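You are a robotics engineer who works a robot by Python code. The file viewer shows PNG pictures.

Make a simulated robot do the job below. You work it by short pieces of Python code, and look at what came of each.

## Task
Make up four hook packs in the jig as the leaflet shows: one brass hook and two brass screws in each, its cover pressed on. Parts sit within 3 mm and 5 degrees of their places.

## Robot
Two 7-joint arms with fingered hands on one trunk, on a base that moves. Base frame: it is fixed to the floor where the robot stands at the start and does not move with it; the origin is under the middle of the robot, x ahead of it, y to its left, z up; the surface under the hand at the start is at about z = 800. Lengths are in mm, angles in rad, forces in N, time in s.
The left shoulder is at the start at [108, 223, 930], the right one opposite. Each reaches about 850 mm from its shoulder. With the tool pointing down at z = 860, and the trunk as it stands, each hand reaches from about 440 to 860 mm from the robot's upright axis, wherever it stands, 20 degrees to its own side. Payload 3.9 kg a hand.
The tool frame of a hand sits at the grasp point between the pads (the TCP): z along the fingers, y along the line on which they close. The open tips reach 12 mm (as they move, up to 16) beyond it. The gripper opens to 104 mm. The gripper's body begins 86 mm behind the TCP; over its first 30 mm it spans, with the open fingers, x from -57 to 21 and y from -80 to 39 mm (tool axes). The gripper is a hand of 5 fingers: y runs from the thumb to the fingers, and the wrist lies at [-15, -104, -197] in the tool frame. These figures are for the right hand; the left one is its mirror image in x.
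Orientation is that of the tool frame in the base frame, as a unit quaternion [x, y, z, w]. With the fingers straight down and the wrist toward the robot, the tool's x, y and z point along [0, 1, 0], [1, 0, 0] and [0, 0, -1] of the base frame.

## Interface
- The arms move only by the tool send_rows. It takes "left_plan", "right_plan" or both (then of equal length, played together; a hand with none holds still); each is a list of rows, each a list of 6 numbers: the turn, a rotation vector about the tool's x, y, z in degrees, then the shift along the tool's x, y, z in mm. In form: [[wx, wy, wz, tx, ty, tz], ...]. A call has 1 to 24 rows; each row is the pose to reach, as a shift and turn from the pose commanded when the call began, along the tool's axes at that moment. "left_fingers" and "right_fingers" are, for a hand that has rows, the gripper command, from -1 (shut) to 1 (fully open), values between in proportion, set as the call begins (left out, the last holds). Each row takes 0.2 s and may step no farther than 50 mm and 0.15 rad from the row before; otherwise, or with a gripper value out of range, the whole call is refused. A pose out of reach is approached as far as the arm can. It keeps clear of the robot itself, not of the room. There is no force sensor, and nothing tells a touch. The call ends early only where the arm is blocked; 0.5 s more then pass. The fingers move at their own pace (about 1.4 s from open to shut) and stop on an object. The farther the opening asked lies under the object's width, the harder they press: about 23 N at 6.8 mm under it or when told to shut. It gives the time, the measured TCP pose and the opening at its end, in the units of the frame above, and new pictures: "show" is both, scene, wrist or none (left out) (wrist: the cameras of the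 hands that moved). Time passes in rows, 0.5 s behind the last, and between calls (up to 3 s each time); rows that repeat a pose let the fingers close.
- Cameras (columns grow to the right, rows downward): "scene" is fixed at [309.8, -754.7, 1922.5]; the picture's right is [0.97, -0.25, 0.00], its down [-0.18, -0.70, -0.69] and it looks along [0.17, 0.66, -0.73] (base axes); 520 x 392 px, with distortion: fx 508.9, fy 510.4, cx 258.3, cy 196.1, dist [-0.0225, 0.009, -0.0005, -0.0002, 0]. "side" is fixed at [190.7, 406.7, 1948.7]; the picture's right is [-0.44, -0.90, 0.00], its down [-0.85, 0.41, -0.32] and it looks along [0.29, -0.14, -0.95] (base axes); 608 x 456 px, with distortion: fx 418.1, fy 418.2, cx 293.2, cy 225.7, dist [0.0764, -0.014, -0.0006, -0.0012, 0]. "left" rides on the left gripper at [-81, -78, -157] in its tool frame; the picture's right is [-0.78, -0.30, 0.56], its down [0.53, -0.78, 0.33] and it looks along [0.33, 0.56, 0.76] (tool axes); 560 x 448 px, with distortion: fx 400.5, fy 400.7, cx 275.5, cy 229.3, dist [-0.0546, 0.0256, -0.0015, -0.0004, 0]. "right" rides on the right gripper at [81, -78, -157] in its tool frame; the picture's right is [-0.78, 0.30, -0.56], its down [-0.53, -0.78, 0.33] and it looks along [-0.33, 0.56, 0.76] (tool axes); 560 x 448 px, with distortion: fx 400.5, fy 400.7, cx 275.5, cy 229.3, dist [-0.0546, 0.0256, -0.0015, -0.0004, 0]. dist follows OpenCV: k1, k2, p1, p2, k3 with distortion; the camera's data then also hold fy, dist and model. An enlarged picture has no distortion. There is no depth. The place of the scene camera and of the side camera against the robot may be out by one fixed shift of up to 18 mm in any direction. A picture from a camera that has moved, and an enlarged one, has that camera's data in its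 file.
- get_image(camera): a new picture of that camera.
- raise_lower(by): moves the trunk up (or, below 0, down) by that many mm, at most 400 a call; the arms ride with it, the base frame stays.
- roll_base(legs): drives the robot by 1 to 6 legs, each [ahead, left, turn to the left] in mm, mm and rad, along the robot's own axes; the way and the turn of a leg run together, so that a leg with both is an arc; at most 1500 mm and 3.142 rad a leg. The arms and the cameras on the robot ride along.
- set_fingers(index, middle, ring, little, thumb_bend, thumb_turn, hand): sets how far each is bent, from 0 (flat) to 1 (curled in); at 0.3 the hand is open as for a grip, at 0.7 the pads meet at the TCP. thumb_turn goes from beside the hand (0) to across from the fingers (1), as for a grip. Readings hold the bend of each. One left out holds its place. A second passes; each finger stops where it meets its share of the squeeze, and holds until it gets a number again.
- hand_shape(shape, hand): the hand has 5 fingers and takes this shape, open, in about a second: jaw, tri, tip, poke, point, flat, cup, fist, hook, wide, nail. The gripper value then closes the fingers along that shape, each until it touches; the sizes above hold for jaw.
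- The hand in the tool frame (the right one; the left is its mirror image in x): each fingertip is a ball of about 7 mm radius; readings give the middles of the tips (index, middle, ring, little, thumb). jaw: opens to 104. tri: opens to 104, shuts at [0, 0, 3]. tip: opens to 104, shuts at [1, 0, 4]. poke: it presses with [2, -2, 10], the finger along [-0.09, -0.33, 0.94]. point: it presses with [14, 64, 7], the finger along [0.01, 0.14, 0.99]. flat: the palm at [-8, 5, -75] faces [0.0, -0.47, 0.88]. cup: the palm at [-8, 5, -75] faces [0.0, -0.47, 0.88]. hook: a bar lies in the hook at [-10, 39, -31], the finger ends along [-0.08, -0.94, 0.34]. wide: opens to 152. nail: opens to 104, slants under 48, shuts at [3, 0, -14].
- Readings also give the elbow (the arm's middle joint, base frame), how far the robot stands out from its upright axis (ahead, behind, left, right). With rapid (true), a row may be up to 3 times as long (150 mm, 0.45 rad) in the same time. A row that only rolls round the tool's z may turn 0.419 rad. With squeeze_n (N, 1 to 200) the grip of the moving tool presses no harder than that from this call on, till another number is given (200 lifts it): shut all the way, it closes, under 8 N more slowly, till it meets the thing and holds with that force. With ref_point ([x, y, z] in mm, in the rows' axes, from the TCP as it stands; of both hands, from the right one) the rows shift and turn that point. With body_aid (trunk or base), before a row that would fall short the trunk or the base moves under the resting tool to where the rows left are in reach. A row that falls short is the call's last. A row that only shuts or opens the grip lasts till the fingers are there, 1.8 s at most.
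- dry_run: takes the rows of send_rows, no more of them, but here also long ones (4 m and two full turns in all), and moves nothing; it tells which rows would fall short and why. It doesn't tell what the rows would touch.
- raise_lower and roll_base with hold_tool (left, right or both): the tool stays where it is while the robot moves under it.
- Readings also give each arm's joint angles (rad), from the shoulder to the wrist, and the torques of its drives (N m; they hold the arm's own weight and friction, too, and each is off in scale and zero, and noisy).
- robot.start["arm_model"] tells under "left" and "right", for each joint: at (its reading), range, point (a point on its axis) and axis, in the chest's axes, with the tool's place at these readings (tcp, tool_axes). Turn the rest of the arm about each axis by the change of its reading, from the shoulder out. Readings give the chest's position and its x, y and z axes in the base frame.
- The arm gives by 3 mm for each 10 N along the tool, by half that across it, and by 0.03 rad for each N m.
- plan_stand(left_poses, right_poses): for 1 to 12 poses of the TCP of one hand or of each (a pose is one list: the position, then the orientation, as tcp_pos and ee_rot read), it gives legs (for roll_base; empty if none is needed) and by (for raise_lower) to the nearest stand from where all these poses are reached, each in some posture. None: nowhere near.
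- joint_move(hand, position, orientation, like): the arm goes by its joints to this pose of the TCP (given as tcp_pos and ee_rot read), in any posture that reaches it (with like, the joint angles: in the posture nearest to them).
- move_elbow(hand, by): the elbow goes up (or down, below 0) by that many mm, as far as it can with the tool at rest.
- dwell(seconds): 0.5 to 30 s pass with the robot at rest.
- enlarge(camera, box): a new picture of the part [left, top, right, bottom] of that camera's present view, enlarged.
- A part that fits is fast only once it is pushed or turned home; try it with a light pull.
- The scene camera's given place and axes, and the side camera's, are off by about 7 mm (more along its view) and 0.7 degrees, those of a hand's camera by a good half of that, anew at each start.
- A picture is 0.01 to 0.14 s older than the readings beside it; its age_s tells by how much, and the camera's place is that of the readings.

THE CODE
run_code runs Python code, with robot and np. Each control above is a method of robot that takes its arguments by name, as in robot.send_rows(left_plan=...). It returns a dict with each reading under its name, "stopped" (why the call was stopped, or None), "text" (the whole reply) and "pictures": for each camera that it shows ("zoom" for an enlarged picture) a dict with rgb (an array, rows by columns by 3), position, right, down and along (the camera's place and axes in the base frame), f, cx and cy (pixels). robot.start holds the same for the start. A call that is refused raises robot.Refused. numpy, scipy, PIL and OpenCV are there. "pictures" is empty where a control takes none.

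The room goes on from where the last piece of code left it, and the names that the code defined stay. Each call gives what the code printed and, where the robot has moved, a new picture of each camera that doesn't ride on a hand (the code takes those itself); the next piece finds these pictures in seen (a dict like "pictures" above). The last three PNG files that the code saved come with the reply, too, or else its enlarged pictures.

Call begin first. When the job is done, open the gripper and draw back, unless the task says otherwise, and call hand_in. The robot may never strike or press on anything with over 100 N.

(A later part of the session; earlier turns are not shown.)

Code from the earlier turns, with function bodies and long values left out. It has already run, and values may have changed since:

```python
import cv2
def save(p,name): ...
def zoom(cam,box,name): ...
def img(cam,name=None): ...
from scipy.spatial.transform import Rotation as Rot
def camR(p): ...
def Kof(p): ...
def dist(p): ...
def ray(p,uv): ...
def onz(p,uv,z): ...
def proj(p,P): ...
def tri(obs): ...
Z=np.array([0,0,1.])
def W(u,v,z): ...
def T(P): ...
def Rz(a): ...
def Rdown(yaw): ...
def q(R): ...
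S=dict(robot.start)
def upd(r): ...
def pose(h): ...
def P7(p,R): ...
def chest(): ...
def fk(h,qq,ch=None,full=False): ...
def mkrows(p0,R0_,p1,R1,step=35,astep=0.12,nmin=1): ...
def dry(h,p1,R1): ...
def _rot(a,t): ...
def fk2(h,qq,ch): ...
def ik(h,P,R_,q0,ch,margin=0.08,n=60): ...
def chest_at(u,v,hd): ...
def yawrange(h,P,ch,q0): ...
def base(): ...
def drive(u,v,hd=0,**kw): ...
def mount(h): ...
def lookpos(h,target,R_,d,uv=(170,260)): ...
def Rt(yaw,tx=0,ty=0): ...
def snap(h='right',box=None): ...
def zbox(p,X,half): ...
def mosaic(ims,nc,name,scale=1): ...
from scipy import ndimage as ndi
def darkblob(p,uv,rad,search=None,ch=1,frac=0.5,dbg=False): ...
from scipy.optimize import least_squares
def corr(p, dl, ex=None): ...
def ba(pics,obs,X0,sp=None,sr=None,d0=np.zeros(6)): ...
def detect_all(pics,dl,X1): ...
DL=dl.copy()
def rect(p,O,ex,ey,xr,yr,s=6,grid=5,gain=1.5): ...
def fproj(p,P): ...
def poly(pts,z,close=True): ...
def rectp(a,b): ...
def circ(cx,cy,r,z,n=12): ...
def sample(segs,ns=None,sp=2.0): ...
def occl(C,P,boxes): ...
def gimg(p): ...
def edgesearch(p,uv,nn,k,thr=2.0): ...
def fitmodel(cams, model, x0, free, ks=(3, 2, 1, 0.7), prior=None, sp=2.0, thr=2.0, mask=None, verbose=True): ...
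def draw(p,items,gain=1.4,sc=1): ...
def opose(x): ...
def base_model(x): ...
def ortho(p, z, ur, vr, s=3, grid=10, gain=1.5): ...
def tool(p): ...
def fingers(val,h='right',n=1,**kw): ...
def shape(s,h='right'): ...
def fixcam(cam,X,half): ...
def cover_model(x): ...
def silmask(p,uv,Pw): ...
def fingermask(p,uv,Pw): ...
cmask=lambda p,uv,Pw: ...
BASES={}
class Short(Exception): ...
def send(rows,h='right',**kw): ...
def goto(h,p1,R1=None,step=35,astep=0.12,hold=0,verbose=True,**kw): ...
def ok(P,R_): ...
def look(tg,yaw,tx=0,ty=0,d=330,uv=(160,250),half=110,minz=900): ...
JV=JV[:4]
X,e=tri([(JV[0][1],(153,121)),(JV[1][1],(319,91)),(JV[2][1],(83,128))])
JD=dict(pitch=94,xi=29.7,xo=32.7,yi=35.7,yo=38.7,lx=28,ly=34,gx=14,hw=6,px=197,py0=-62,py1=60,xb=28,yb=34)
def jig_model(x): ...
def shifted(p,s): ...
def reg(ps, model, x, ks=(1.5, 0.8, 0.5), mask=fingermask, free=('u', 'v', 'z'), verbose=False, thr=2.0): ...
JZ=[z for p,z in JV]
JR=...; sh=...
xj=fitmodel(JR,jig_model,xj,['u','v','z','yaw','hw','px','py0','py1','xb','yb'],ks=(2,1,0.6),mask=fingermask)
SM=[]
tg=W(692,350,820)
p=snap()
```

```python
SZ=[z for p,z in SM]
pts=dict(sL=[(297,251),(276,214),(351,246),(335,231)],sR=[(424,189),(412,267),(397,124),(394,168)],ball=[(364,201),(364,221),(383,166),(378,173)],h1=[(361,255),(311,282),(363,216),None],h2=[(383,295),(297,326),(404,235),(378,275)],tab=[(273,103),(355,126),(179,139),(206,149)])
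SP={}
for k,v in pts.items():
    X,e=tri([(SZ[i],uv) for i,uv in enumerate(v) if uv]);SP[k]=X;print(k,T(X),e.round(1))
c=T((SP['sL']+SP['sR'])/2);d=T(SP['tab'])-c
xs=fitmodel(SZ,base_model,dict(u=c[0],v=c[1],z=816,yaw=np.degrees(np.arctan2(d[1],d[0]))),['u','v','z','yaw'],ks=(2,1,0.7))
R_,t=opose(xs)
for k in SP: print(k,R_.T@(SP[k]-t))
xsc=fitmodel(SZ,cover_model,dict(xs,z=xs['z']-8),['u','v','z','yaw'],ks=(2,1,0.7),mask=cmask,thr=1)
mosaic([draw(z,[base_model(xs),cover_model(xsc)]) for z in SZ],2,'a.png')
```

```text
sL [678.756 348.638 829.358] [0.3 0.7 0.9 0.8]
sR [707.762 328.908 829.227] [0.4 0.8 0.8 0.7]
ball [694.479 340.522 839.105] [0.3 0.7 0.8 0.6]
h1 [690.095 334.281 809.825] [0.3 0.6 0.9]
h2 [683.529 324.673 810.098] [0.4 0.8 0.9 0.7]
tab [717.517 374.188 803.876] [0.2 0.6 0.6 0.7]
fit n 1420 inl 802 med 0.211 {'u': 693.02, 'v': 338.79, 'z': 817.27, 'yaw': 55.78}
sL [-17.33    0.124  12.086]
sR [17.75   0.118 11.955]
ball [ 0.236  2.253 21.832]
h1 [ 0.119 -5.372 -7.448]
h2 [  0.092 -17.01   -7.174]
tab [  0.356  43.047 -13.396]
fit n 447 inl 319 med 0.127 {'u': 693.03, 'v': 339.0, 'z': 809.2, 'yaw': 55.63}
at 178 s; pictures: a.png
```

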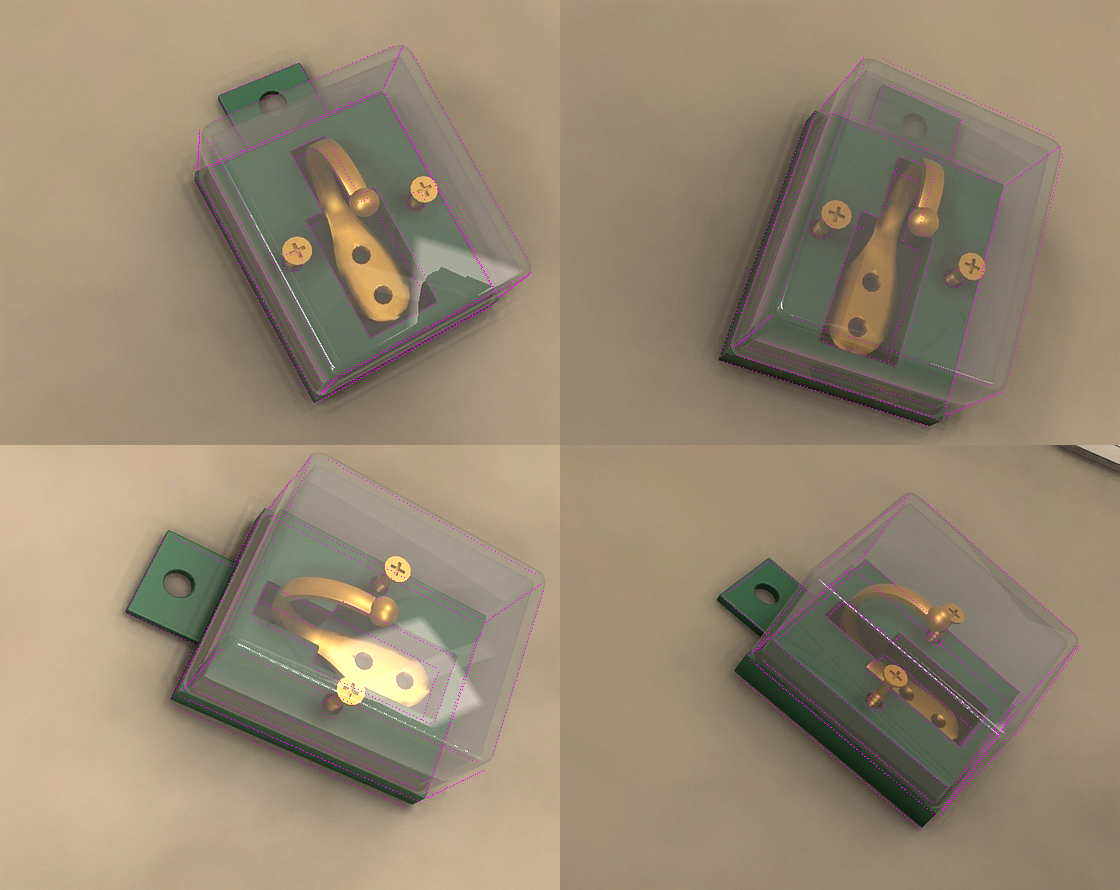

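```python
goto('right',W(520,330,950),Rdown(0))
drive(50,-40)
def wval(w): return float(np.clip(w/52-1,-1,1))
def see(box=None):
    p=snap(box=box); pc=corr(p,DL); pc['tool']=tool(p) if box is None else None; return pc
def seez(X,half):
    p=see(); z=see(zbox(p,X,half)); z['tool']=p['tool']; return p,z
def moveby(P0,R0_,P1,R1,step=20,astep=0.1,hold=1,**kw):
    rows=mkrows(P0,R0_,P1,R1,step,astep); assert len(rows)+hold<=24,len(rows)
    return send(rows+[rows[-1]]*hold,**kw)
def rerr(Ra,Rb): return T(np.degrees(Rot.from_matrix(Ra@Rb.T).as_rotvec()))
shape('tri'); fingers(wval(78))
b=BASES['B1']; Rb,tb=opose(b)
goto('right',tb+Z*40,Rdown(b['yaw']),hold=2)
def loc_base(b,half=100,free=('u','v','z'),ks=(1.5,0.8,0.5)):
    p,z=seez(opose(b)[1],half); s=reg(z,base_model,b,verbose=True,free=free,ks=ks); return p,shifted(z,s),p['tool'][0]+s,p['tool'][1],s
for it in range(4):
    p,z,P,R_,s=loc_base(b); tgt=tb+Z*40
    print('shift',T(s),'err',T(P-tgt),rerr(R_,Rdown(b['yaw'])))
    if it<3: moveby(P,R_,tgt,Rdown(b['yaw']),hold=2)
mosaic([draw(p,[]),draw(z,[base_model(b)])],2,'a.png')
print(S['right_gripper_width'],S['right_fingertips'])
```

```text
right at [518.285 328.52  950.2  ] err [-1.715 -1.48   0.2  ] rot err [ 0.278 -0.202  0.232] w 21.1
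base [ 46.915 -35.537  -0.525]
right at [601.407 -90.053 869.3  ] err [-0.374  0.797  1.346] rot err [ 0.093 -0.067  0.189] w 80.9
fit n 110 inl 110 med 0.037 {'u': 601.89, 'v': -90.67, 'z': 828.18}
shift [-0.105 -0.179 -0.222] err [-0.49  -0.21  -0.129] [-0.04  -0.091  0.171]
fit n 110 inl 110 med 0.040 {'u': 601.89, 'v': -91.59, 'z': 828.02}
shift [-0.104  0.741 -0.061] err [ 0.544 -0.182 -0.125] [-0.052 -0.037 -0.492]
fit n 26 inl 26 med 0.061 {'u': 600.97, 'v': -91.02, 'z': 827.94}
shift [0.815 0.166 0.011] err [ 0.175 -0.3   -0.931] [-0.185  0.011  0.1  ]
fit n 115 inl 115 med 0.045 {'u': 602.05, 'v': -90.06, 'z': 827.54}
shift [-0.27  -0.793  0.414] err [-0.542  0.356  0.309] [0.58  0.154 0.079]
80.9 [[8.0, 46.2, 4.0], [-9.4, 46.1, 3.7], [-25.2, -6.8, -55.7], [-36.2, -7.2, -61.1], [0.4, -47.3, 2.9]]
at 189 s; pictures: scene, side, a.png
```

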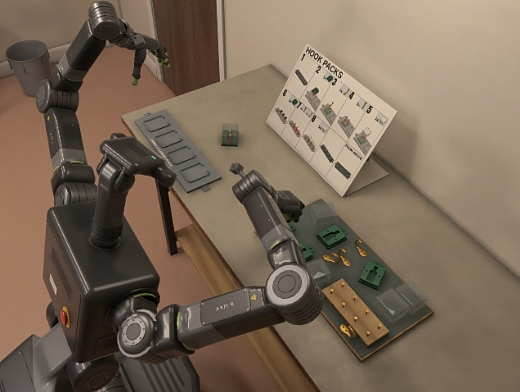

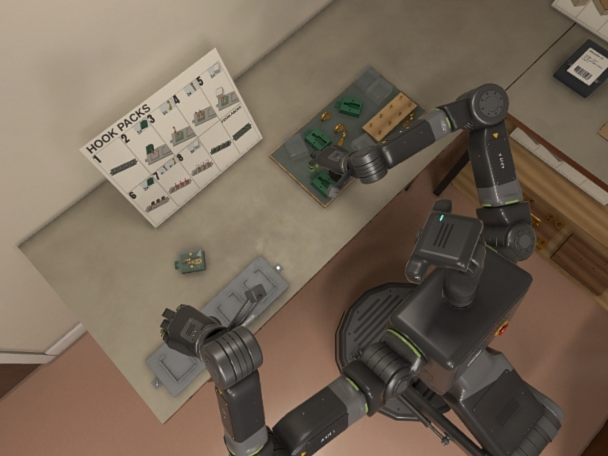

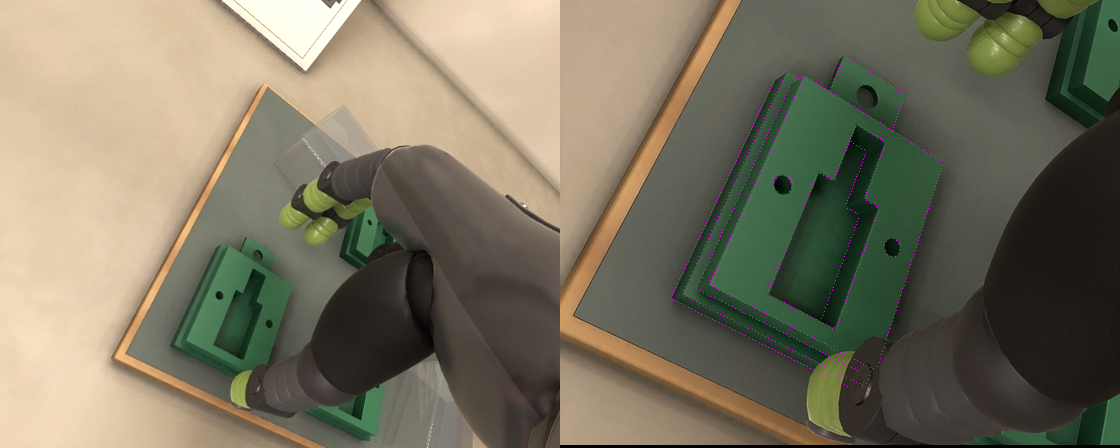

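```python
def _lookup(m,uv):
    H,Wd=m.shape; return m[np.clip(np.round(uv[:,1]).astype(int),0,H-1),np.clip(np.round(uv[:,0]).astype(int),0,Wd-1)]
def _sm(p):
    if '_s' not in p: p['_s']=cv2.GaussianBlur(np.array(p['rgb']).astype(np.float32),(0,0),1.2)
    return p['_s']
def limemask(p):
    g=_sm(p); return ndi.binary_opening((g[...,1]>g[...,2]*1.55)&(g[...,0]>g[...,2]*1.25)&(g[...,1]>g[...,0]*1.03),iterations=2)
def greenmask(p,uv,Pw):
    if '_gm' not in p:
        g=_sm(p); m=(g[...,1]>g[...,0]*1.25+1)&(g[...,0]<g[...,2]*1.25+2)
        p['_gm']=ndi.binary_dilation(ndi.binary_opening(m),iterations=4)&~ndi.binary_dilation(limemask(p),iterations=5)
    return _lookup(p['_gm'],uv)
def handmask(p,uv,Pw):
    if '_hm' not in p:
        g=_sm(p); dk=(g.max(2)<72)&(g[...,1]<g[...,0]*1.02+1); dk=ndi.binary_opening(dk,iterations=max(3,int(p['f']/200)))
        p['_hm']=~ndi.binary_dilation(dk|limemask(p),iterations=6)
    return _lookup(p['_hm'],uv)
def loc_base(b,half=100,free=('u','v','z'),ks=(1.5,0.8,0.5),verbose=False):
    p,z=seez(opose(b)[1],half); s=reg(z,base_model,b,verbose=verbose,free=free,ks=ks,mask=greenmask); return p,shifted(z,s),p['tool'][0]+s,p['tool'][1],s
p,z,P,R_,s=loc_base(b,verbose=True);print(T(P-tgt),rerr(R_,Rdown(b['yaw'])))
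for d in[(0,0,0)]*4+[(0.3,0,0)]*4+[(-0.3,0,0)]*4+[(0,0,1.)]*3:
    send([[0,0,0,*d]]*2)
    p,z,P,R_,s=loc_base(b);print(d,T(P-tgt),rerr(R_,Rdown(b['yaw'])),'shift',T(s),'tcp',T(pose('right')[0]-P))
```

```text
fit n 392 inl 374 med 0.078 {'u': 602.27, 'v': -90.29, 'z': 827.06}
[-0.761  0.586  0.791] [0.58  0.154 0.079]
(0, 0, 0) [-0.77   0.598  0.713] [0.563 0.164 0.074] shift [-0.587 -0.562  0.909] tcp [-0.17  -0.248 -0.267]
(0, 0, 0) [-0.778  0.664  0.731] [0.555 0.159 0.083] shift [-0.528 -0.516  0.909] tcp [-0.162 -0.314 -0.285]
(0, 0, 0) [-0.791  0.69   0.753] [0.551 0.155 0.084] shift [-0.553 -0.48   0.92 ] tcp [-0.119 -0.245 -0.307]
(0, 0, 0) [-0.79   0.676  0.739] [0.553 0.159 0.083] shift [-0.542 -0.498  0.912] tcp [-0.151 -0.326 -0.293]
(0.3, 0, 0) [-0.769  0.651  0.75 ] [0.554 0.156 0.082] shift [-0.527 -0.524  0.921] tcp [-0.171 -0.301 -0.305]
(0.3, 0, 0) [-0.675  1.788  0.458] [0.422 0.263 0.097] shift [ 0.857  0.837 -1.707] tcp [-0.715 -0.555 -0.712]
(0.3, 0, 0) [-0.664  1.612  0.733] [0.44  0.24  0.081] shift [ 0.762  0.762 -1.638] tcp [-0.757 -0.475 -0.688]
(0.3, 0, 0) [-0.642  1.591  0.774] [0.446 0.24  0.073] shift [ 0.824  0.828 -1.589] tcp [-0.684 -0.485 -0.728]
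(-0.3, 0, 0) [-0.654  1.588  0.738] [0.444 0.244 0.077] shift [ 0.818  0.825 -1.622] tcp [-0.671 -0.482 -0.693]
(-0.3, 0, 0) [-0.665  1.603  0.72 ] [0.444 0.243 0.079] shift [ 0.802  0.838 -1.642] tcp [-0.756 -0.466 -0.674]
(-0.3, 0, 0) [-0.665  1.613  0.722] [0.44  0.24  0.081] shift [ 0.792  0.858 -1.65 ] tcp [-0.755 -0.476 -0.676]
(-0.3, 0, 0) [-0.81   0.796  0.677] [0.551 0.182 0.17 ] shift [-0.299 -0.805 -0.521] tcp [-0.004 -0.382 -0.031]
(0, 0, 1.0) [-0.449  0.714 -0.34 ] [0.553 0.282 0.092] shift [-0.727 -0.195 -0.898] tcp [-0.903 -0.335  0.085]
(0, 0, 1.0) [-0.499 -2.372 -1.617] [0.533 0.226 0.027] shift [ 0.661 -1.101 -1.279] tcp [-0.058  2.282  0.763]
(0, 0, 1.0) [-0.49  -1.966 -1.882] [0.532 0.224 0.018] shift [ 0.712 -1.219 -1.248] tcp [-0.039  2.288  0.728]
at 197 s; pictures: scene, side, 344_zoom.png, 347_zoom.png, 350_zoom.png
```

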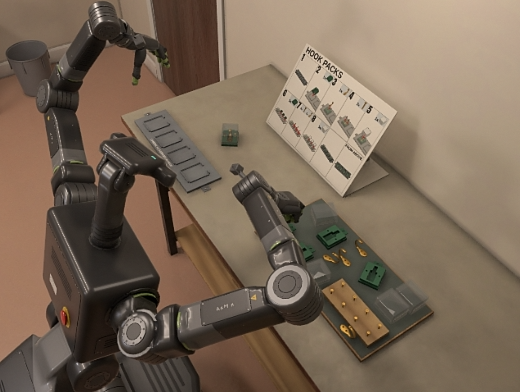

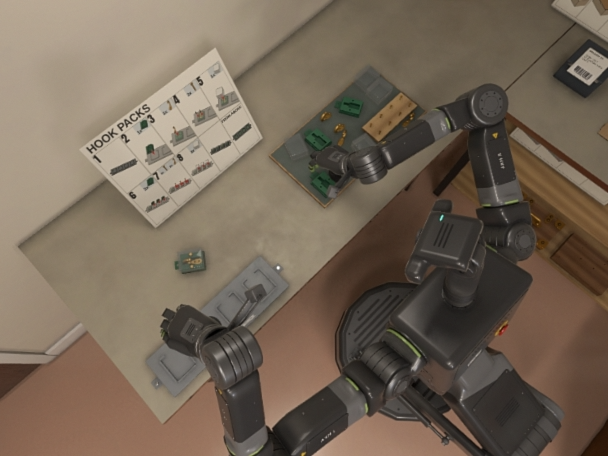

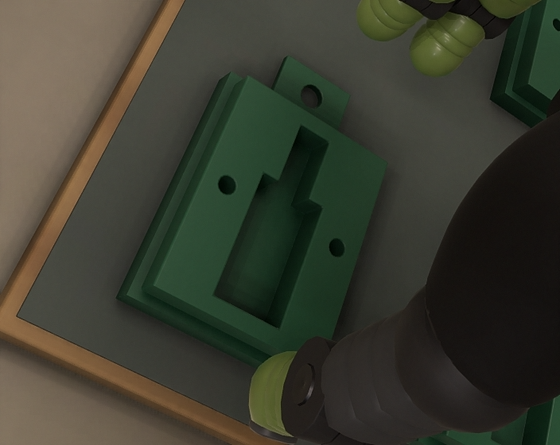

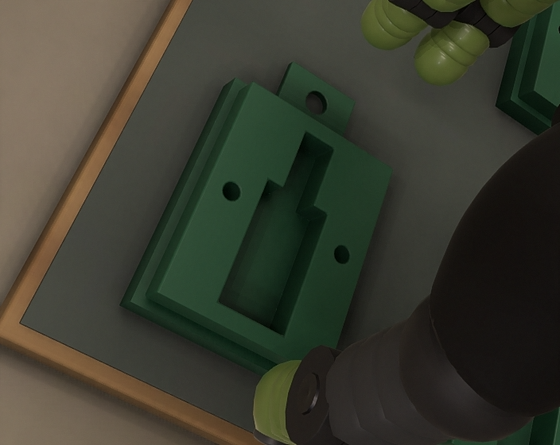

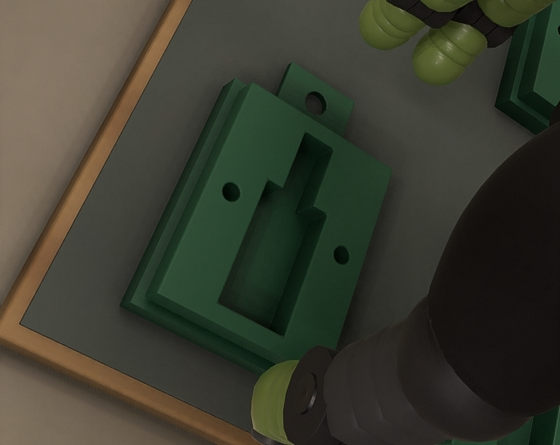

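```python
def gradimg(p):
    if '_gx' not in p:
        g=cv2.GaussianBlur(gimg(p),(0,0),0.8); p['_gx']=cv2.Sobel(g,cv2.CV_32F,1,0,ksize=3)/4; p['_gy']=cv2.Sobel(g,cv2.CV_32F,0,1,ksize=3)/4
    return p['_gx'],p['_gy']
def coarse(p,model,x,rng_=3.5,mask=None,cap=10,yaws=(0,),zs=(-1.5,0,1.5)):
    best=(-1,None); gx,gy=gradimg(p); H,Wd=gx.shape[:2]
    for dy in yaws:
      for dz in zs:
        xx=dict(x);xx['yaw']+=dy; segs,boxes,R_,t=model(xx); C=np.array(p['position']); vd=(t-C)/np.linalg.norm(t-C); t=t+vd*dz
        P,D,ns=sample(segs,sp=1.5); Pw=P@R_.T+t; vis=occl(R_.T@(C-t),P,boxes); uv=fproj(p,Pw); d2=fproj(p,Pw+D@R_.T*0.5)-uv; nn=np.stack([-d2[:,1],d2[:,0]],1);nn/=np.linalg.norm(nn,axis=1)[:,None]+1e-9
        vis&=(uv[:,0]>0)&(uv[:,0]<Wd)&(uv[:,1]>0)&(uv[:,1]<H)
        if mask is not None: vis&=mask(p,uv,Pw)
        if vis.sum()<10: continue
        uv=uv[vis];nn=nn[vis]; dep=np.mean((Pw[vis]-C)@p['along']); k=rng_*p['f']/dep; o=np.arange(-k,k+0.01,max(1,k/14)); OX,OY=np.meshgrid(o,o)
        X=(uv[None,:,0]+OX.ravel()[:,None]).astype(np.float32);Y=(uv[None,:,1]+OY.ravel()[:,None]).astype(np.float32)
        a=cv2.remap(gx,X,Y,cv2.INTER_LINEAR);b_=cv2.remap(gy,X,Y,cv2.INTER_LINEAR)
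        s=np.minimum(np.linalg.norm(a*nn[None,:,0,None]+b_*nn[None,:,1,None],axis=2)/1.73,cap).mean(1); i=s.argmax()
        if s[i]>best[0]:
            d=T(vd*dz+(np.array(p['right'])*OX.ravel()[i]+np.array(p['down'])*OY.ravel()[i])*dep/p['f']); x2=dict(xx);x2['u']+=d[0];x2['v']+=d[1];x2['z']+=d[2];best=(s[i],x2)
    return best[1] if best[1] is not None else dict(x)
def reg(ps,model,x,ks=(0.8,0.5),mask=handmask,free=('u','v','z'),verbose=False,thr=2.0,rng_=3.5):
    if isinstance(ps,dict): ps=[ps]
    x1=coarse(ps[0],model,x,rng_,mask)
    x2=fitmodel(ps,model,x1,list(free),ks=ks,mask=mask,verbose=verbose,prior=dict(u=2,v=2,z=2),thr=thr)
    return W(x['u']-x2['u'],x['v']-x2['v'],x['z']-x2['z'])
def loc_base(b,half=100,verbose=False):
    p,z=seez(opose(b)[1],half); s=reg(z,base_model,b,verbose=verbose,mask=greenmask); return p,shifted(z,s),p['tool'][0]+s,p['tool'][1],s
p,z,P,R_,s=loc_base(b,verbose=True);print(T(P-tgt),rerr(R_,Rdown(b['yaw'])))
Pl=P
for d in[(0,0,2)]*2+[(1,0,0)]*3+[(-1,0,0)]*3+[(0,1,0)]*3+[(0,-1,0)]*3+[(0,0,-7)]:
    send([[0,0,0,*d]]*2)
    p,z,P,R_,s=loc_base(b);print(d,'moved',R_.T@(P-Pl),'pos',T(P-tgt),rerr(R_,Rdown(b['yaw'])),'shift',T(s),'tcp',T(pose('right')[0]-P));Pl=P
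save(p,'a.png')
```

```text
fit n 389 inl 371 med 0.073 {'u': 601.12, 'v': -92.11, 'z': 829.16}
[-0.537  0.517 -1.843] [0.532 0.224 0.018]
(0, 0, 2) moved [0.129 0.563 2.052] pos [ 0.014  0.671 -3.896] [0.545 0.307 0.137] shift [-0.207  1.179  0.367] tcp [-0.288 -0.537 -1.058]
(0, 0, 2) moved [ 0.668 -0.566  2.264] pos [-0.568  1.356 -6.151] [0.592 0.24  0.09 ] shift [-1.12   0.5    0.287] tcp [ 0.508 -0.24   0.297]
(1, 0, 0) moved [ 0.558 -0.325  0.191] pos [-0.902  1.912 -6.335] [0.541 0.296 0.197] shift [ 0.425  0.336 -0.99 ] tcp [-0.146  0.05   0.38 ]
(1, 0, 0) moved [0.17  0.355 0.127] pos [-0.549  2.087 -6.462] [0.528 0.295 0.219] shift [ 0.397  0.419 -0.937] tcp [-0.056 -0.058  0.308]
(1, 0, 0) moved [1.648 0.049 0.266] pos [-0.519  3.739 -6.711] [0.595 0.191 0.089] shift [0.08  0.355 0.364] tcp [ 0.308  0.475 -0.943]
(-1, 0, 0) moved [-0.168 -0.007 -0.013] pos [-0.523  3.57  -6.7  ] [0.606 0.189 0.091] shift [0.128 0.342 0.289] tcp [ 0.346  0.422 -0.955]
(-1, 0, 0) moved [-1.496  0.349  0.162] pos [-0.159  2.08  -6.878] [0.592 0.285 0.102] shift [-0.43 -0.53  0.12] tcp [0.338 0.746 0.024]
(-1, 0, 0) moved [-0.87  -0.277 -0.99 ] pos [-0.422  1.198 -5.895] [0.514 0.209 0.133] shift [-0.207  1.043 -1.007] tcp [-0.199 -1.161  0.541]
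(0, 1, 0) moved [-0.351  0.735  0.624] pos [ 0.314  0.859 -6.524] [ 0.521  0.175 -0.   ] shift [-1.017  0.032 -0.172] tcp [ 0.168 -0.34  -1.13 ]
(0, 1, 0) moved [ 0.166  0.993 -0.807] pos [ 1.309  1.03  -5.719] [0.494 0.242 0.136] shift [ 0.853  0.855 -1.413] tcp [ 0.248 -0.439  0.865]
(0, 1, 0) moved [0.075 1.216 0.404] pos [ 2.523  1.123 -6.126] [0.575 0.142 0.157] shift [-1.619  0.64  -0.243] tcp [-0.239 -0.559 -1.029]
(0, -1, 0) moved [-0.072 -0.959  0.317] pos [ 1.564  1.043 -6.438] [0.602 0.319 0.196] shift [-1.009  0.692  1.721] tcp [-0.607 -0.678 -0.316]
(0, -1, 0) moved [-0.332 -1.039  0.073] pos [ 0.527  0.701 -6.51 ] [0.579 0.253 0.049] shift [-0.49  -1.142 -0.572] tcp [0.299 0.232 0.156]
(0, -1, 0) moved [-0.096 -1.067 -0.005] pos [-0.539  0.592 -6.502] [0.578 0.221 0.147] shift [ 0.254  1.319 -0.408] tcp [-0.285  1.087 -0.352]
(0, 0, -7) moved [ 0.065  0.06  -7.92 ] pos [-0.448  0.587  1.418] [0.513 0.221 0.097] shift [ 0.26   0.774 -0.48 ] tcp [-0.963 -0.715 -0.372]
at 206 s; pictures: scene, side, a.png
```

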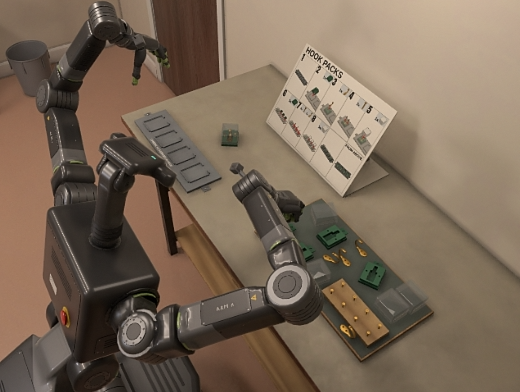

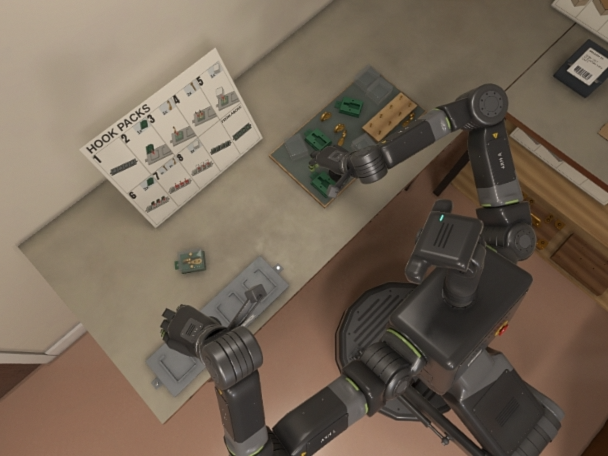

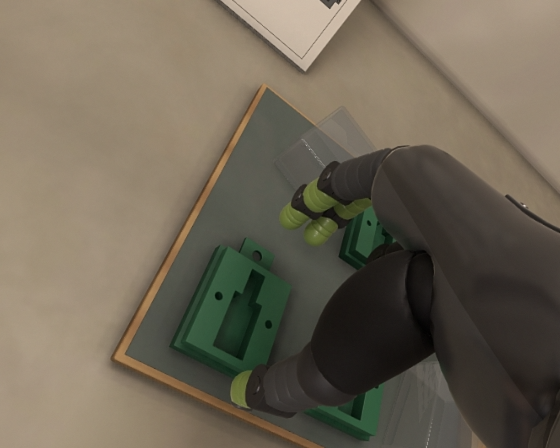

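```python
def servo(locf,Pt,Rtg,tol=0.5,atol=0.4,n=4,step=15,verbose=True):
    for it in range(n+1):
        p,z,P,R_,s=locf(); e=T(P-Pt); er=rerr(R_,Rtg)
        if (abs(e[:2]).max()<tol and abs(e[2])<tol*1.3 and abs(er).max()<atol) or it==n: break
        moveby(P,R_,Pt,Rtg if abs(er).max()>atol*0.7 else R_,step=step,hold=1)
    if verbose: print('servo it',it,'err',e,er,'shift',T(s))
    return p,z,P,R_,s
lf=lambda: loc_base(b,half=110)
p,z,P,R_,s=servo(lf,tb+Z*16,Rdown(b['yaw']))
p,z,P,R_,s=servo(lf,tb+Z*0.8,Rdown(b['yaw']),step=6)
r=fingers(-1,n=1,squeeze_n=10); print(S['right_gripper_width'],S['right_fingertips'])
r=send([[0]*6]*3); print(S['right_gripper_width'],S['right_fingertips'])
p2,z2,P2,R2,s2=lf(); print(T(P2-tb),rerr(R2,R_))
mosaic([draw(z,[base_model(b)]),draw(z2,[base_model(b)])],2,'a.png')
```

```text
servo it 3 err [-0.377  0.129 -0.471] [ 0.156 -0.252  0.122] shift [-1.228  1.233  0.19 ]
servo it 1 err [ 0.248 -0.365  0.001] [ 0.235 -0.048  0.181] shift [-0.318  0.816 -0.347]
61.2 [[8.0, 31.3, 3.9], [-8.5, 33.9, 4.5], [-25.2, -6.8, -55.7], [-36.2, -7.2, -61.1], [-0.3, -43.4, 3.1]]
54.8 [[9.1, 29.8, 4.5], [-8.2, 30.2, 2.9], [-25.1, -7.0, -63.1], [-36.6, -7.0, -68.2], [0.1, -41.1, 3.0]]
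[ 4.511 -0.282  1.761] [-0.567 -0.005 -0.141]
at 211 s; pictures: scene, side, a.png
```

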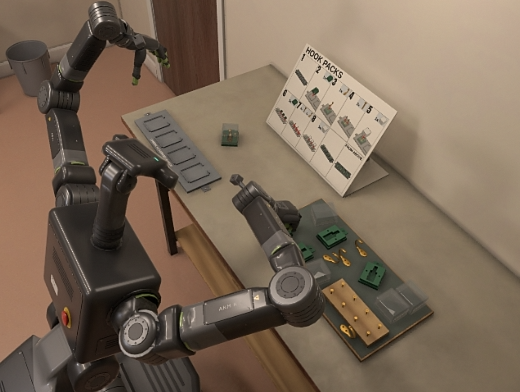

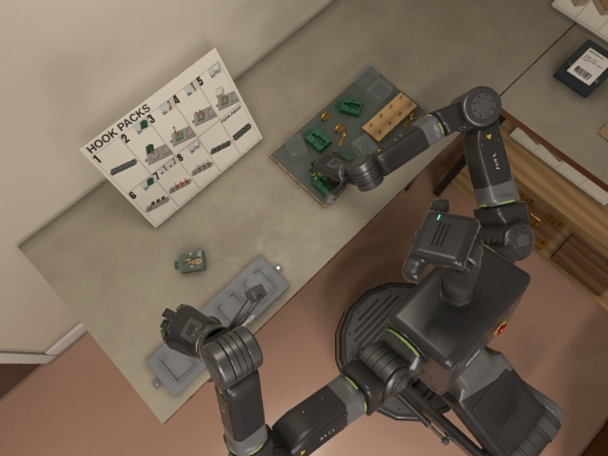

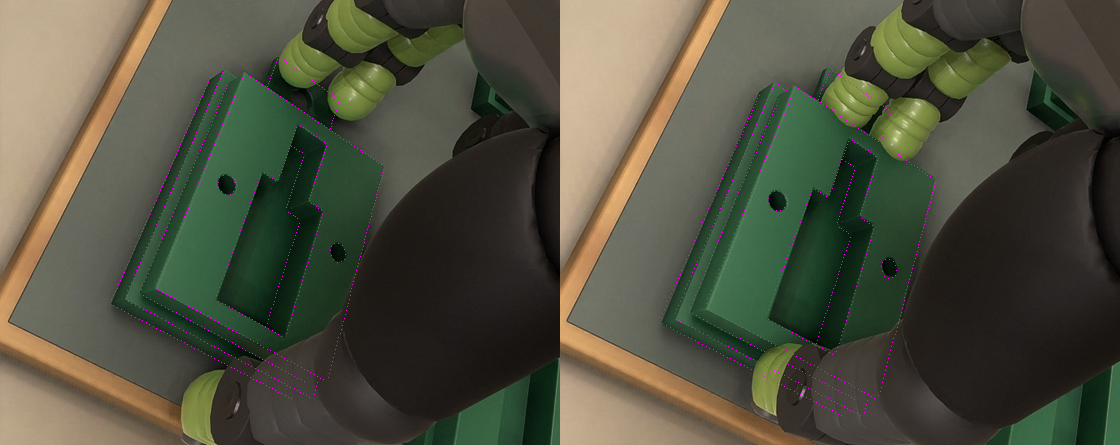

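```python
def xfrom(R_,t,extra={}):
    # pose dict from rotation/translation
    Rl=Rz(-18)@R_; yaw=np.degrees(np.arctan2(Rl[1,1],Rl[0,1]))
    def f(v): return Rot.from_matrix(opose(dict(u=0,v=0,z=0,yaw=v[0],rx=v[1],ry=v[2]))[0].T@R_).as_rotvec()
    v=least_squares(f,[yaw,0,0]).x; tt=T(t)
    return dict(extra,u=tt[0],v=tt[1],z=tt[2],yaw=v[0],rx=v[1],ry=v[2])
def inhand(model,G,mask,half=110,ks=(1.2,0.8,0.5),thr=2.0,rng_=3,pz=None,prior=None,cen=None):
    # G=(R,t) of the part in the tool frame; refit from a picture
    if pz is None:
        P,R_=pose('right'); p,z=seez(P+R_@(G[1] if cen is None else G[1]+G[0]@np.array(cen)),half)
    else: p,z=pz
    P,R_=p['tool']; x=xfrom(R_@G[0],P+R_@G[1])
    if rng_: x=coarse(z,model,x,rng_,mask)
    x=fitmodel([z],model,x,['u','v','z','yaw','rx','ry'],ks=ks,mask=mask,thr=thr,prior=prior)
    Ro,to=opose(x); G2=(R_.T@Ro,R_.T@(to-P))
    print('in hand t',G2[1],'change',G2[1]-G[1],np.degrees(Rot.from_matrix(G2[0]@G[0].T).as_rotvec()))
    return G2,p,z,x
G=(R2.T@Rb,R2.T@(tb-P2))
send([[0,0,0,0,0,-d] for d in(3,8,15,25,40,55,70,70)])
G,p,z,x=inhand(base_model,G,greenmask); print(S['right_gripper_width'])
mosaic([draw(p,[]),draw(z,[base_model(x)])],2,'a.png')
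```

```text
fit n 278 inl 242 med 0.083 {'u': 597.76, 'v': -89.74, 'z': 896.58, 'yaw': 0.78, 'rx': 0.46, 'ry': 2.58}
in hand t [ 0.271 -4.304  2.292] change [-0.066  0.206  0.537] [-0.631  2.576 -0.145]
55.4
at 213 s; pictures: scene, side, a.png
```

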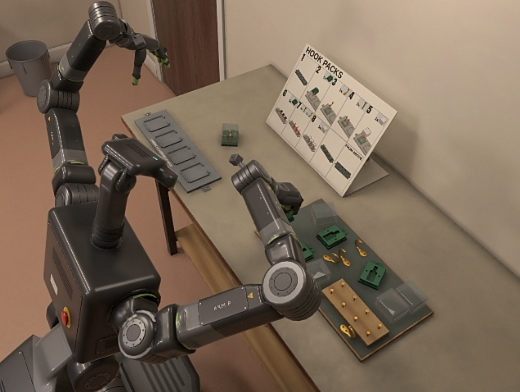

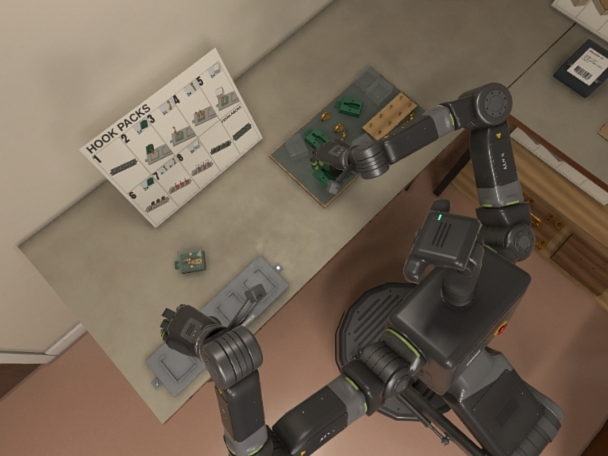

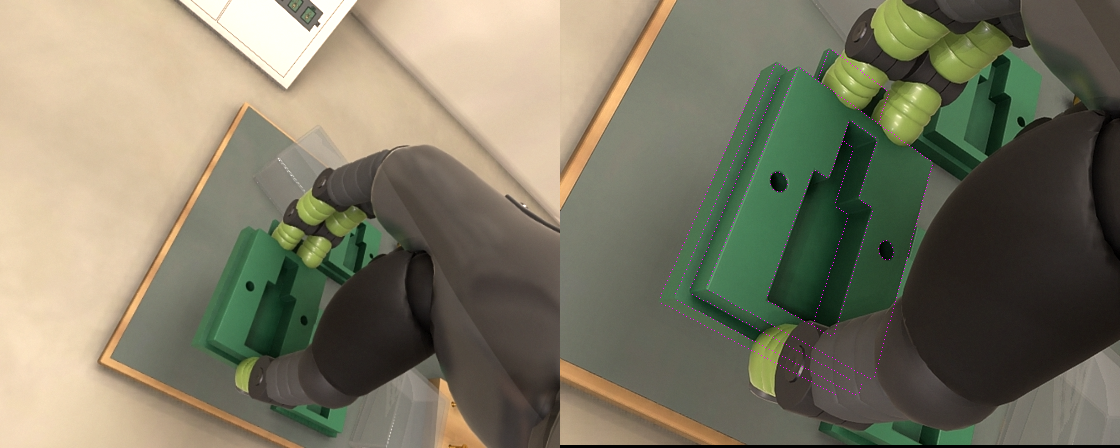

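```python
def pocket(k,dz=0):
    R_,t=opose(xj); return R_,t+R_@np.array([(k-1.5)*xj['pitch'],0,dz])
def toolfor(G,Ro,to):
    R_=Ro@G[0].T; return to-R_@G[1],R_
drive(-40,590)
print(T(pose('right')[0]))
G,p,z,x=inhand(base_model,G,greenmask)
Rp,tp=pocket(0,16)
Pt,Rg=toolfor(G,Rp,tp+Z*35); goto('right',Pt,Rg,hold=2)
G,p,z,x=inhand(base_model,G,greenmask)
def notgreen(p,uv,Pw): return ~greenmask(p,uv,Pw)&handmask(p,uv,Pw)
p,z=seez(tp,170); s=reg(z,jig_model,xj,mask=notgreen,verbose=True);print(T(s))
mosaic([draw(p,[]),draw(shifted(z,s),[jig_model(xj)])],2,'a.png')
```

```text
base [-41.082 583.556  -0.238]
[511.558 535.636 899.   ]
fit n 298 inl 274 med 0.059 {'u': 507.35, 'v': 533.56, 'z': 895.86, 'yaw': 1.29, 'rx': 0.22, 'ry': 2.74}
in hand t [ 0.062 -4.199  2.267] change [-0.209  0.104 -0.025] [ 0.182  0.11  -0.393]
right at [519.093 530.349 862.4  ] err [ 1.151 -1.456 -0.234] rot err [-0.026 -0.068  0.029] w 54.2
fit n 288 inl 259 med 0.067 {'u': 513.37, 'v': 529.36, 'z': 860.34, 'yaw': 0.39, 'rx': 0.05, 'ry': -0.02}
in hand t [ 0.126 -4.252  2.159] change [ 0.064 -0.053 -0.109] [0.056 0.03  0.013]
fit n 137 inl 129 med 0.071 {'u': 514.82, 'v': 390.56, 'z': 808.97}
[-0.161  0.224  0.427]
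at 218 s; pictures: scene, side, a.png
```

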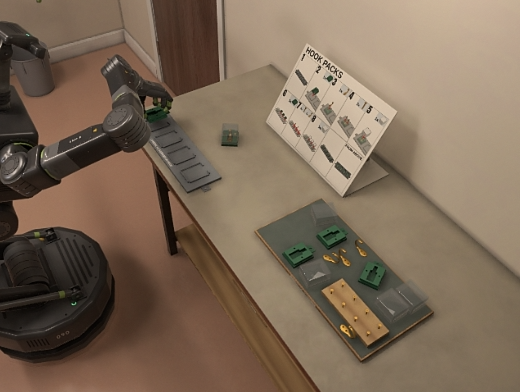

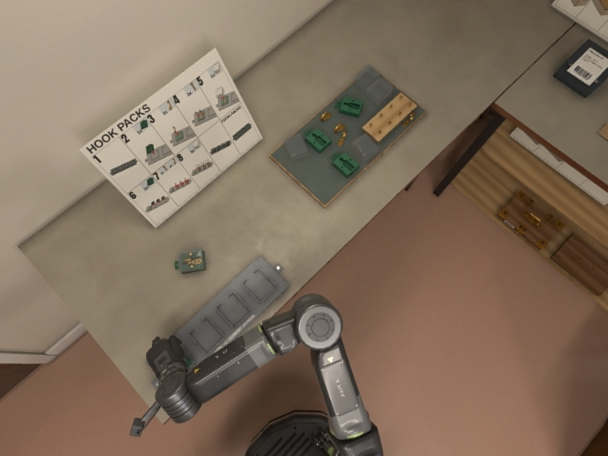

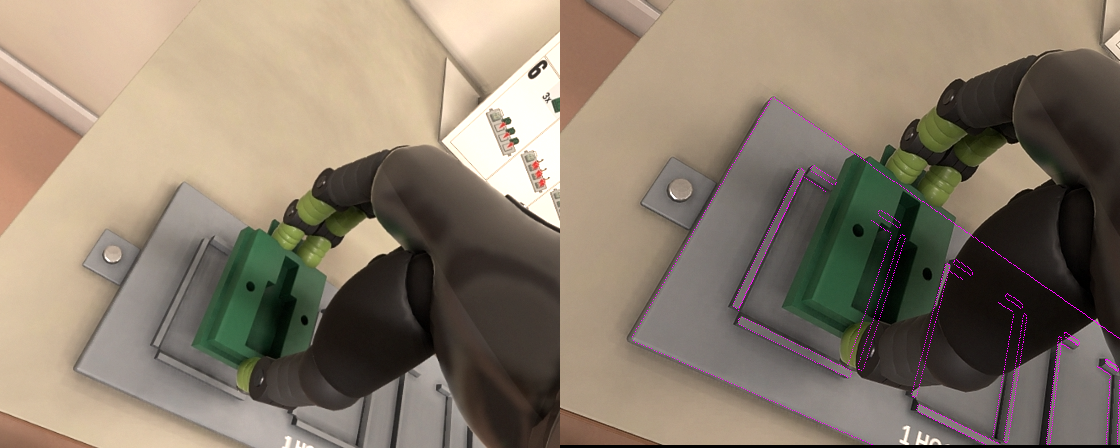

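```python
def loc_jig(k,half=140,verbose=False,off=(-25,0,0)):
    Rp,tp=pocket(k); p,z=seez(tp+Rp@np.array(off),half); s=reg(z,jig_model,xj,mask=notgreen,verbose=verbose,rng_=2.5); return p,shifted(z,s),p['tool'][0]+s,p['tool'][1],s
def held_err(G,P,R_,Ro,to):
    return Ro.T@(P+R_@G[1]-to),np.degrees(Rot.from_matrix(Ro.T@R_@G[0]).as_rotvec())
lf=lambda: loc_jig(0)
ims=[]
for h in(10,3):
    Pt,Rg=toolfor(G,Rp,tp+Z*h); p,z,P,R_,s=servo(lf,Pt,Rg,step=6)
    G,p,z2,x=inhand(base_model,G,greenmask,rng_=1.5); print(h,held_err(G,P,R_,Rp,tp))
    ims.append(draw(z,[jig_model(xj)]))
mosaic(ims,2,'a.png')
```

```text
servo it 4 err [-0.387 -0.898 -0.518] [-0.113 -0.07   0.05 ] shift [-0.666  0.061  0.461]
fit n 297 inl 275 med 0.063 {'u': 514.01, 'v': 531.37, 'z': 834.67, 'yaw': -0.92, 'rx': -0.46, 'ry': -0.85}
in hand t [ 0.69  -4.253  1.865] change [ 0.565 -0.001 -0.294] [ 0.603 -0.726  1.329]
10 (array([ 0.324, -0.386,  9.739]), array([-0.466, -0.842, -1.306]))
servo it 4 err [ 0.195 -0.087  1.211] [ 0.206 -0.021 -0.028] shift [-0.269 -0.888  0.402]
fit n 297 inl 274 med 0.053 {'u': 513.95, 'v': 531.87, 'z': 829.17, 'yaw': 1.6, 'rx': 0.1, 'ry': 0.42}
in hand t [-0.003 -4.509  1.924] change [-0.694 -0.256  0.059] [-0.124  0.215 -1.243]
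3 (array([ 0.778, -0.05 ,  4.176]), array([0.095, 0.417, 1.219]))
at 224 s; pictures: scene, side, a.png
```

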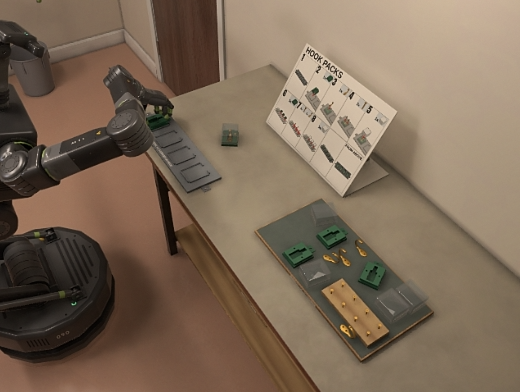

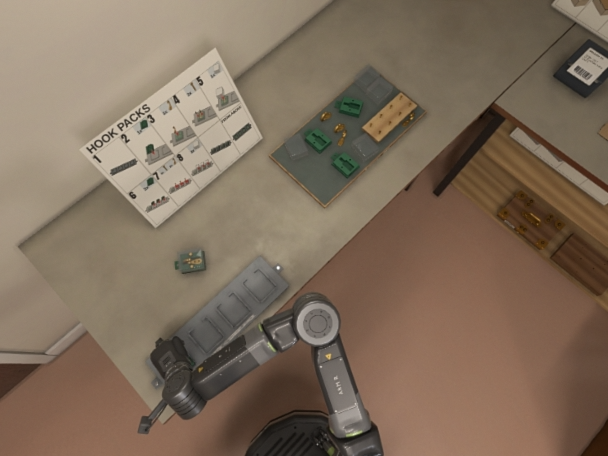

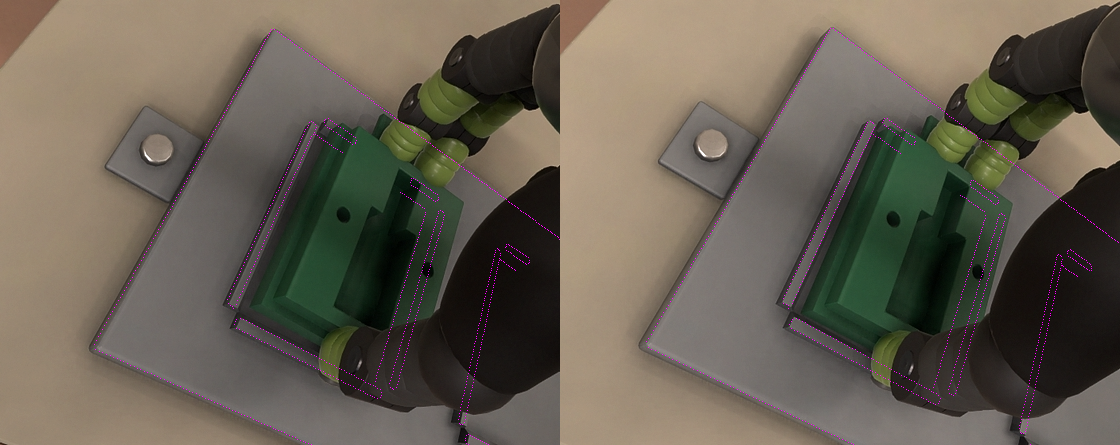

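```python
moveby(P,R_,P-Z*4.3-Rp[:,0]*0.4,R_,step=2,hold=2)
p,z,P,R_,s=lf(); G,p,z2,x=inhand(base_model,G,greenmask,rng_=1.5); e,er=held_err(G,P,R_,Rp,tp);print(e,er)
if abs(e[2])<1.2 and abs(er[:2]).max()<2:
    fingers(wval(72),n=1); send([[0]*6]*2); print(S['right_gripper_width'])
    send([[0,0,0,0,0,-d] for d in(4,10,20,35,50,50)])
    p,z,P,R_,s=loc_jig(0,off=(0,0,0),verbose=True)
    x=fitmodel([z],base_model,xfrom(Rp,tp),['u','v','z','yaw','rx','ry'],ks=(1.2,0.8,0.5),mask=greenmask); print(Rp.T@(opose(x)[1]-tp))
mosaic([draw(p,[]),draw(z,[base_model(x)])],2,'a.png')
```

```text
fit n 306 inl 263 med 0.073 {'u': 513.65, 'v': 531.62, 'z': 825.12, 'yaw': 1.57, 'rx': 0.14, 'ry': -0.41}
in hand t [ 0.134 -4.848  1.464] change [ 0.137 -0.339 -0.46 ] [-0.013 -0.714  0.022]
[ 0.436  0.025 -0.42 ] [ 0.142 -0.404  1.186]
71.5
fit n 165 inl 163 med 0.034 {'u': 514.39, 'v': 394.88, 'z': 809.39}
fit n 256 inl 191 med 0.092 {'u': 513.71, 'v': 531.25, 'z': 825.05, 'yaw': 1.48, 'rx': 0.83, 'ry': 0.75}
[ 0.504 -0.018 -0.34 ]
at 229 s; pictures: scene, side, a.png
```

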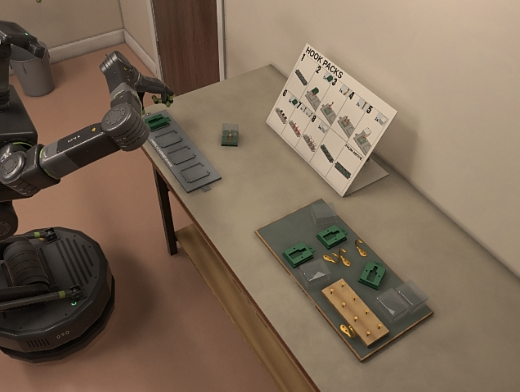

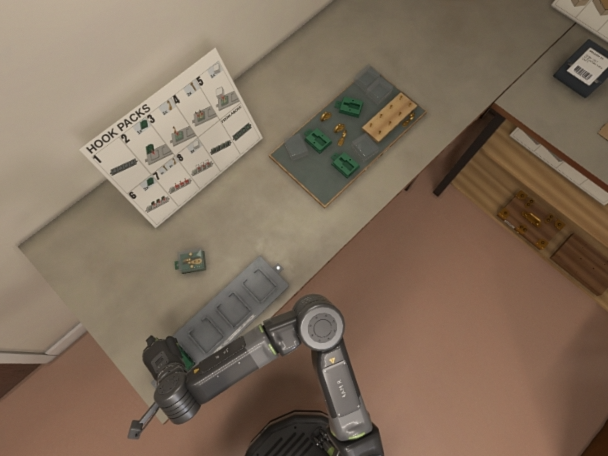

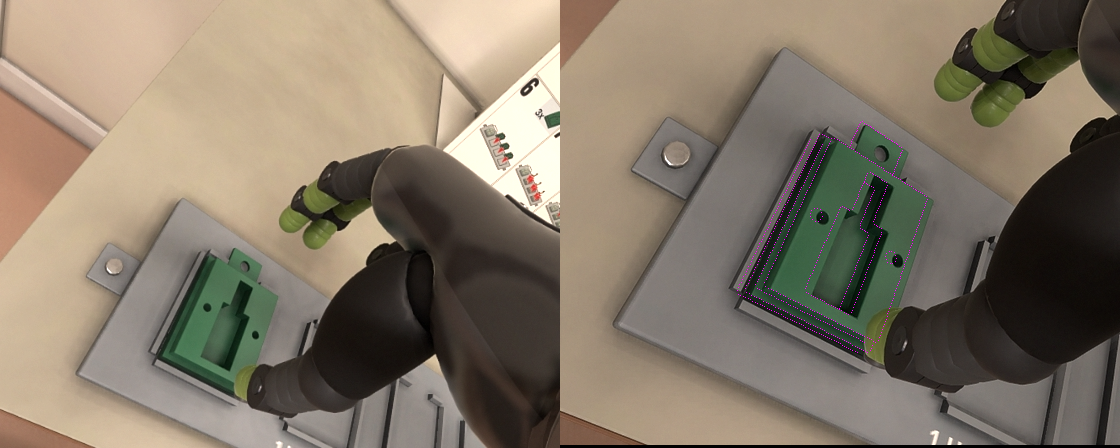

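```python
z0=shifted(z,-s)
x0=fitmodel([z0],base_model,coarse(z0,base_model,xfrom(Rp,tp),5,greenmask),['u','v','z','yaw','rx','ry'],ks=(0.8,0.5),mask=greenmask)
print(T(pose('right')[0]),T(p['tool'][0]))
mosaic([draw(z,[jig_model(xj)],sc=1.5),draw(z0,[jig_model(xj),base_model(x0)],sc=1.5)],2,'a.png')
```

```text
fit n 395 inl 347 med 0.084 {'u': 513.18, 'v': 532.94, 'z': 826.23, 'yaw': 1.19, 'rx': 0.33, 'ry': -0.11}
[518.206 534.738 877.6  ] [517.747 535.364 877.865]
at 229 s; pictures: a.png
```

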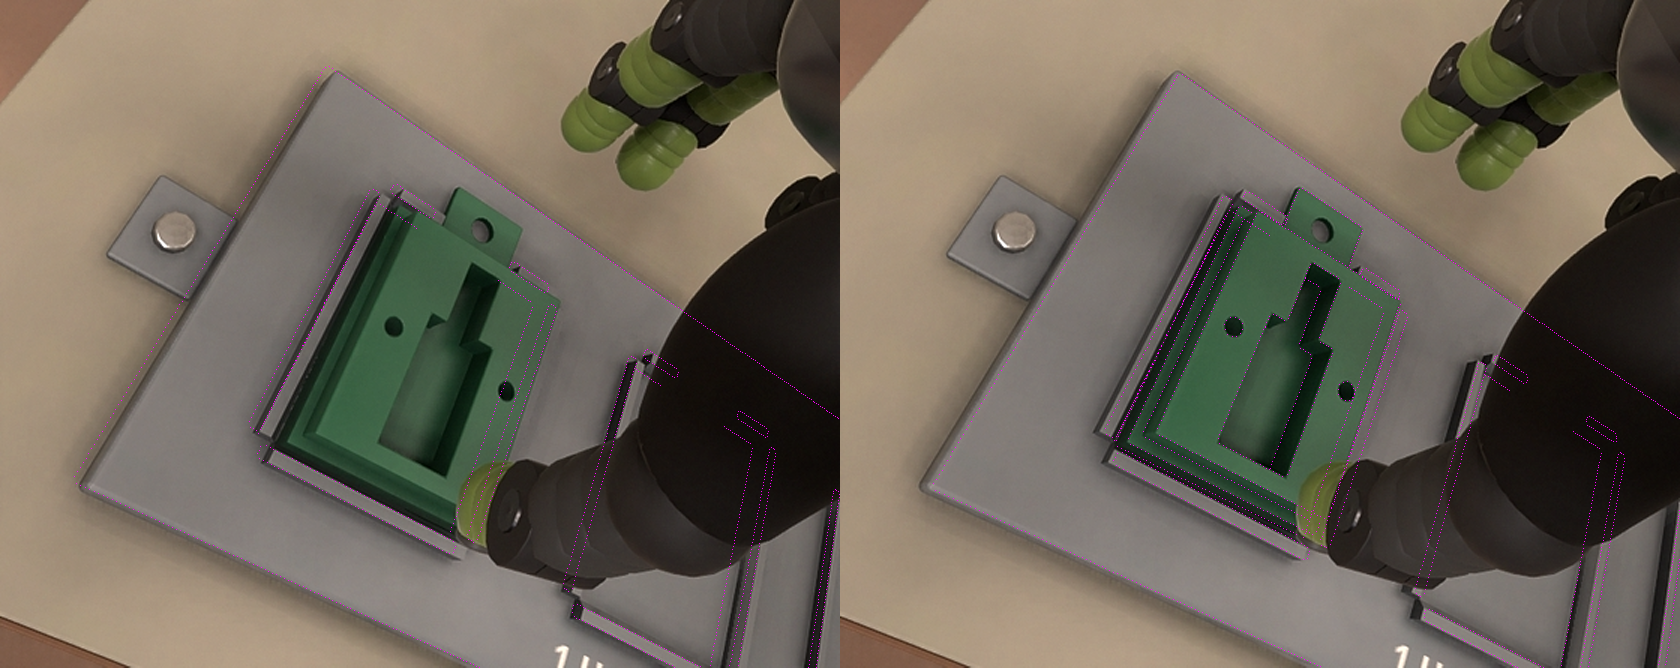

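```python
def see(box=None):
    p=snap(box=box); Pc,R_=tool(p); Pf=0.45*Pc+0.55*pose('right')[0]
    p['position']=np.array(p['position'])+Pf-Pc; pc=corr(p,DL); pc['tool']=(Pf,R_); return pc
def seez(X,half):
    p=see(); z=see(zbox(p,X,half)); return p,z
def loc_jig(k,half=140,verbose=False,off=(-25,0,0)):
    Rp,tp=pocket(k); p,z=seez(tp+Rp@np.array(off),half); s=reg(z,jig_model,xj,mask=notgreen,verbose=verbose,rng_=1.2)
    if np.linalg.norm(s)>2.2: print('  large jig shift',T(s))
    return p,shifted(z,s),p['tool'][0]+s,p['tool'][1],s
def look(tg,yaw,tx=0,ty=0,d=330,uv=(160,250),half=110,minz=900):
    R_=Rt(yaw,tx,ty);P=lookpos('right',tg,R_,d,uv)
    if P[2]<minz or not ok(P,R_): print('skip',yaw,tx,ty,d,T(P));return None
    r=goto('right',P,R_,hold=2,verbose=False)
    return seez(tg,half)
def survey_base(k,vs=((10,10,10,300),(60,0,0,290)),half=125):
    Rp,tp=pocket(k,16); zs=[]
    for a in vs:
        o=look(tp,*a,half=half)
        if o: s=reg(o[1],jig_model,xj,mask=notgreen,rng_=1.2); zs.append(shifted(o[1],s)); print('shift',T(s))
    x=fitmodel(zs,base_model,xfrom(Rp,tp),['u','v','z','yaw','rx','ry'],ks=(1.2,0.8,0.5),mask=greenmask); print('off',Rp.T@(opose(x)[1]-tp))
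    return x,zs
x,zs=survey_base(0); PB={0:x}
mosaic([draw(z,[base_model(x),jig_model(xj)]) for z in zs],2,'a.png')
```

```text
shift [-0.187 -0.528  0.169]
shift [ 0.599 -0.307  0.928]
fit n 864 inl 737 med 0.098 {'u': 513.37, 'v': 531.99, 'z': 826.16, 'yaw': 1.09, 'rx': 0.49, 'ry': 0.05}
off [-0.238 -0.352  0.77 ]
at 232 s; pictures: scene, side, a.png
```

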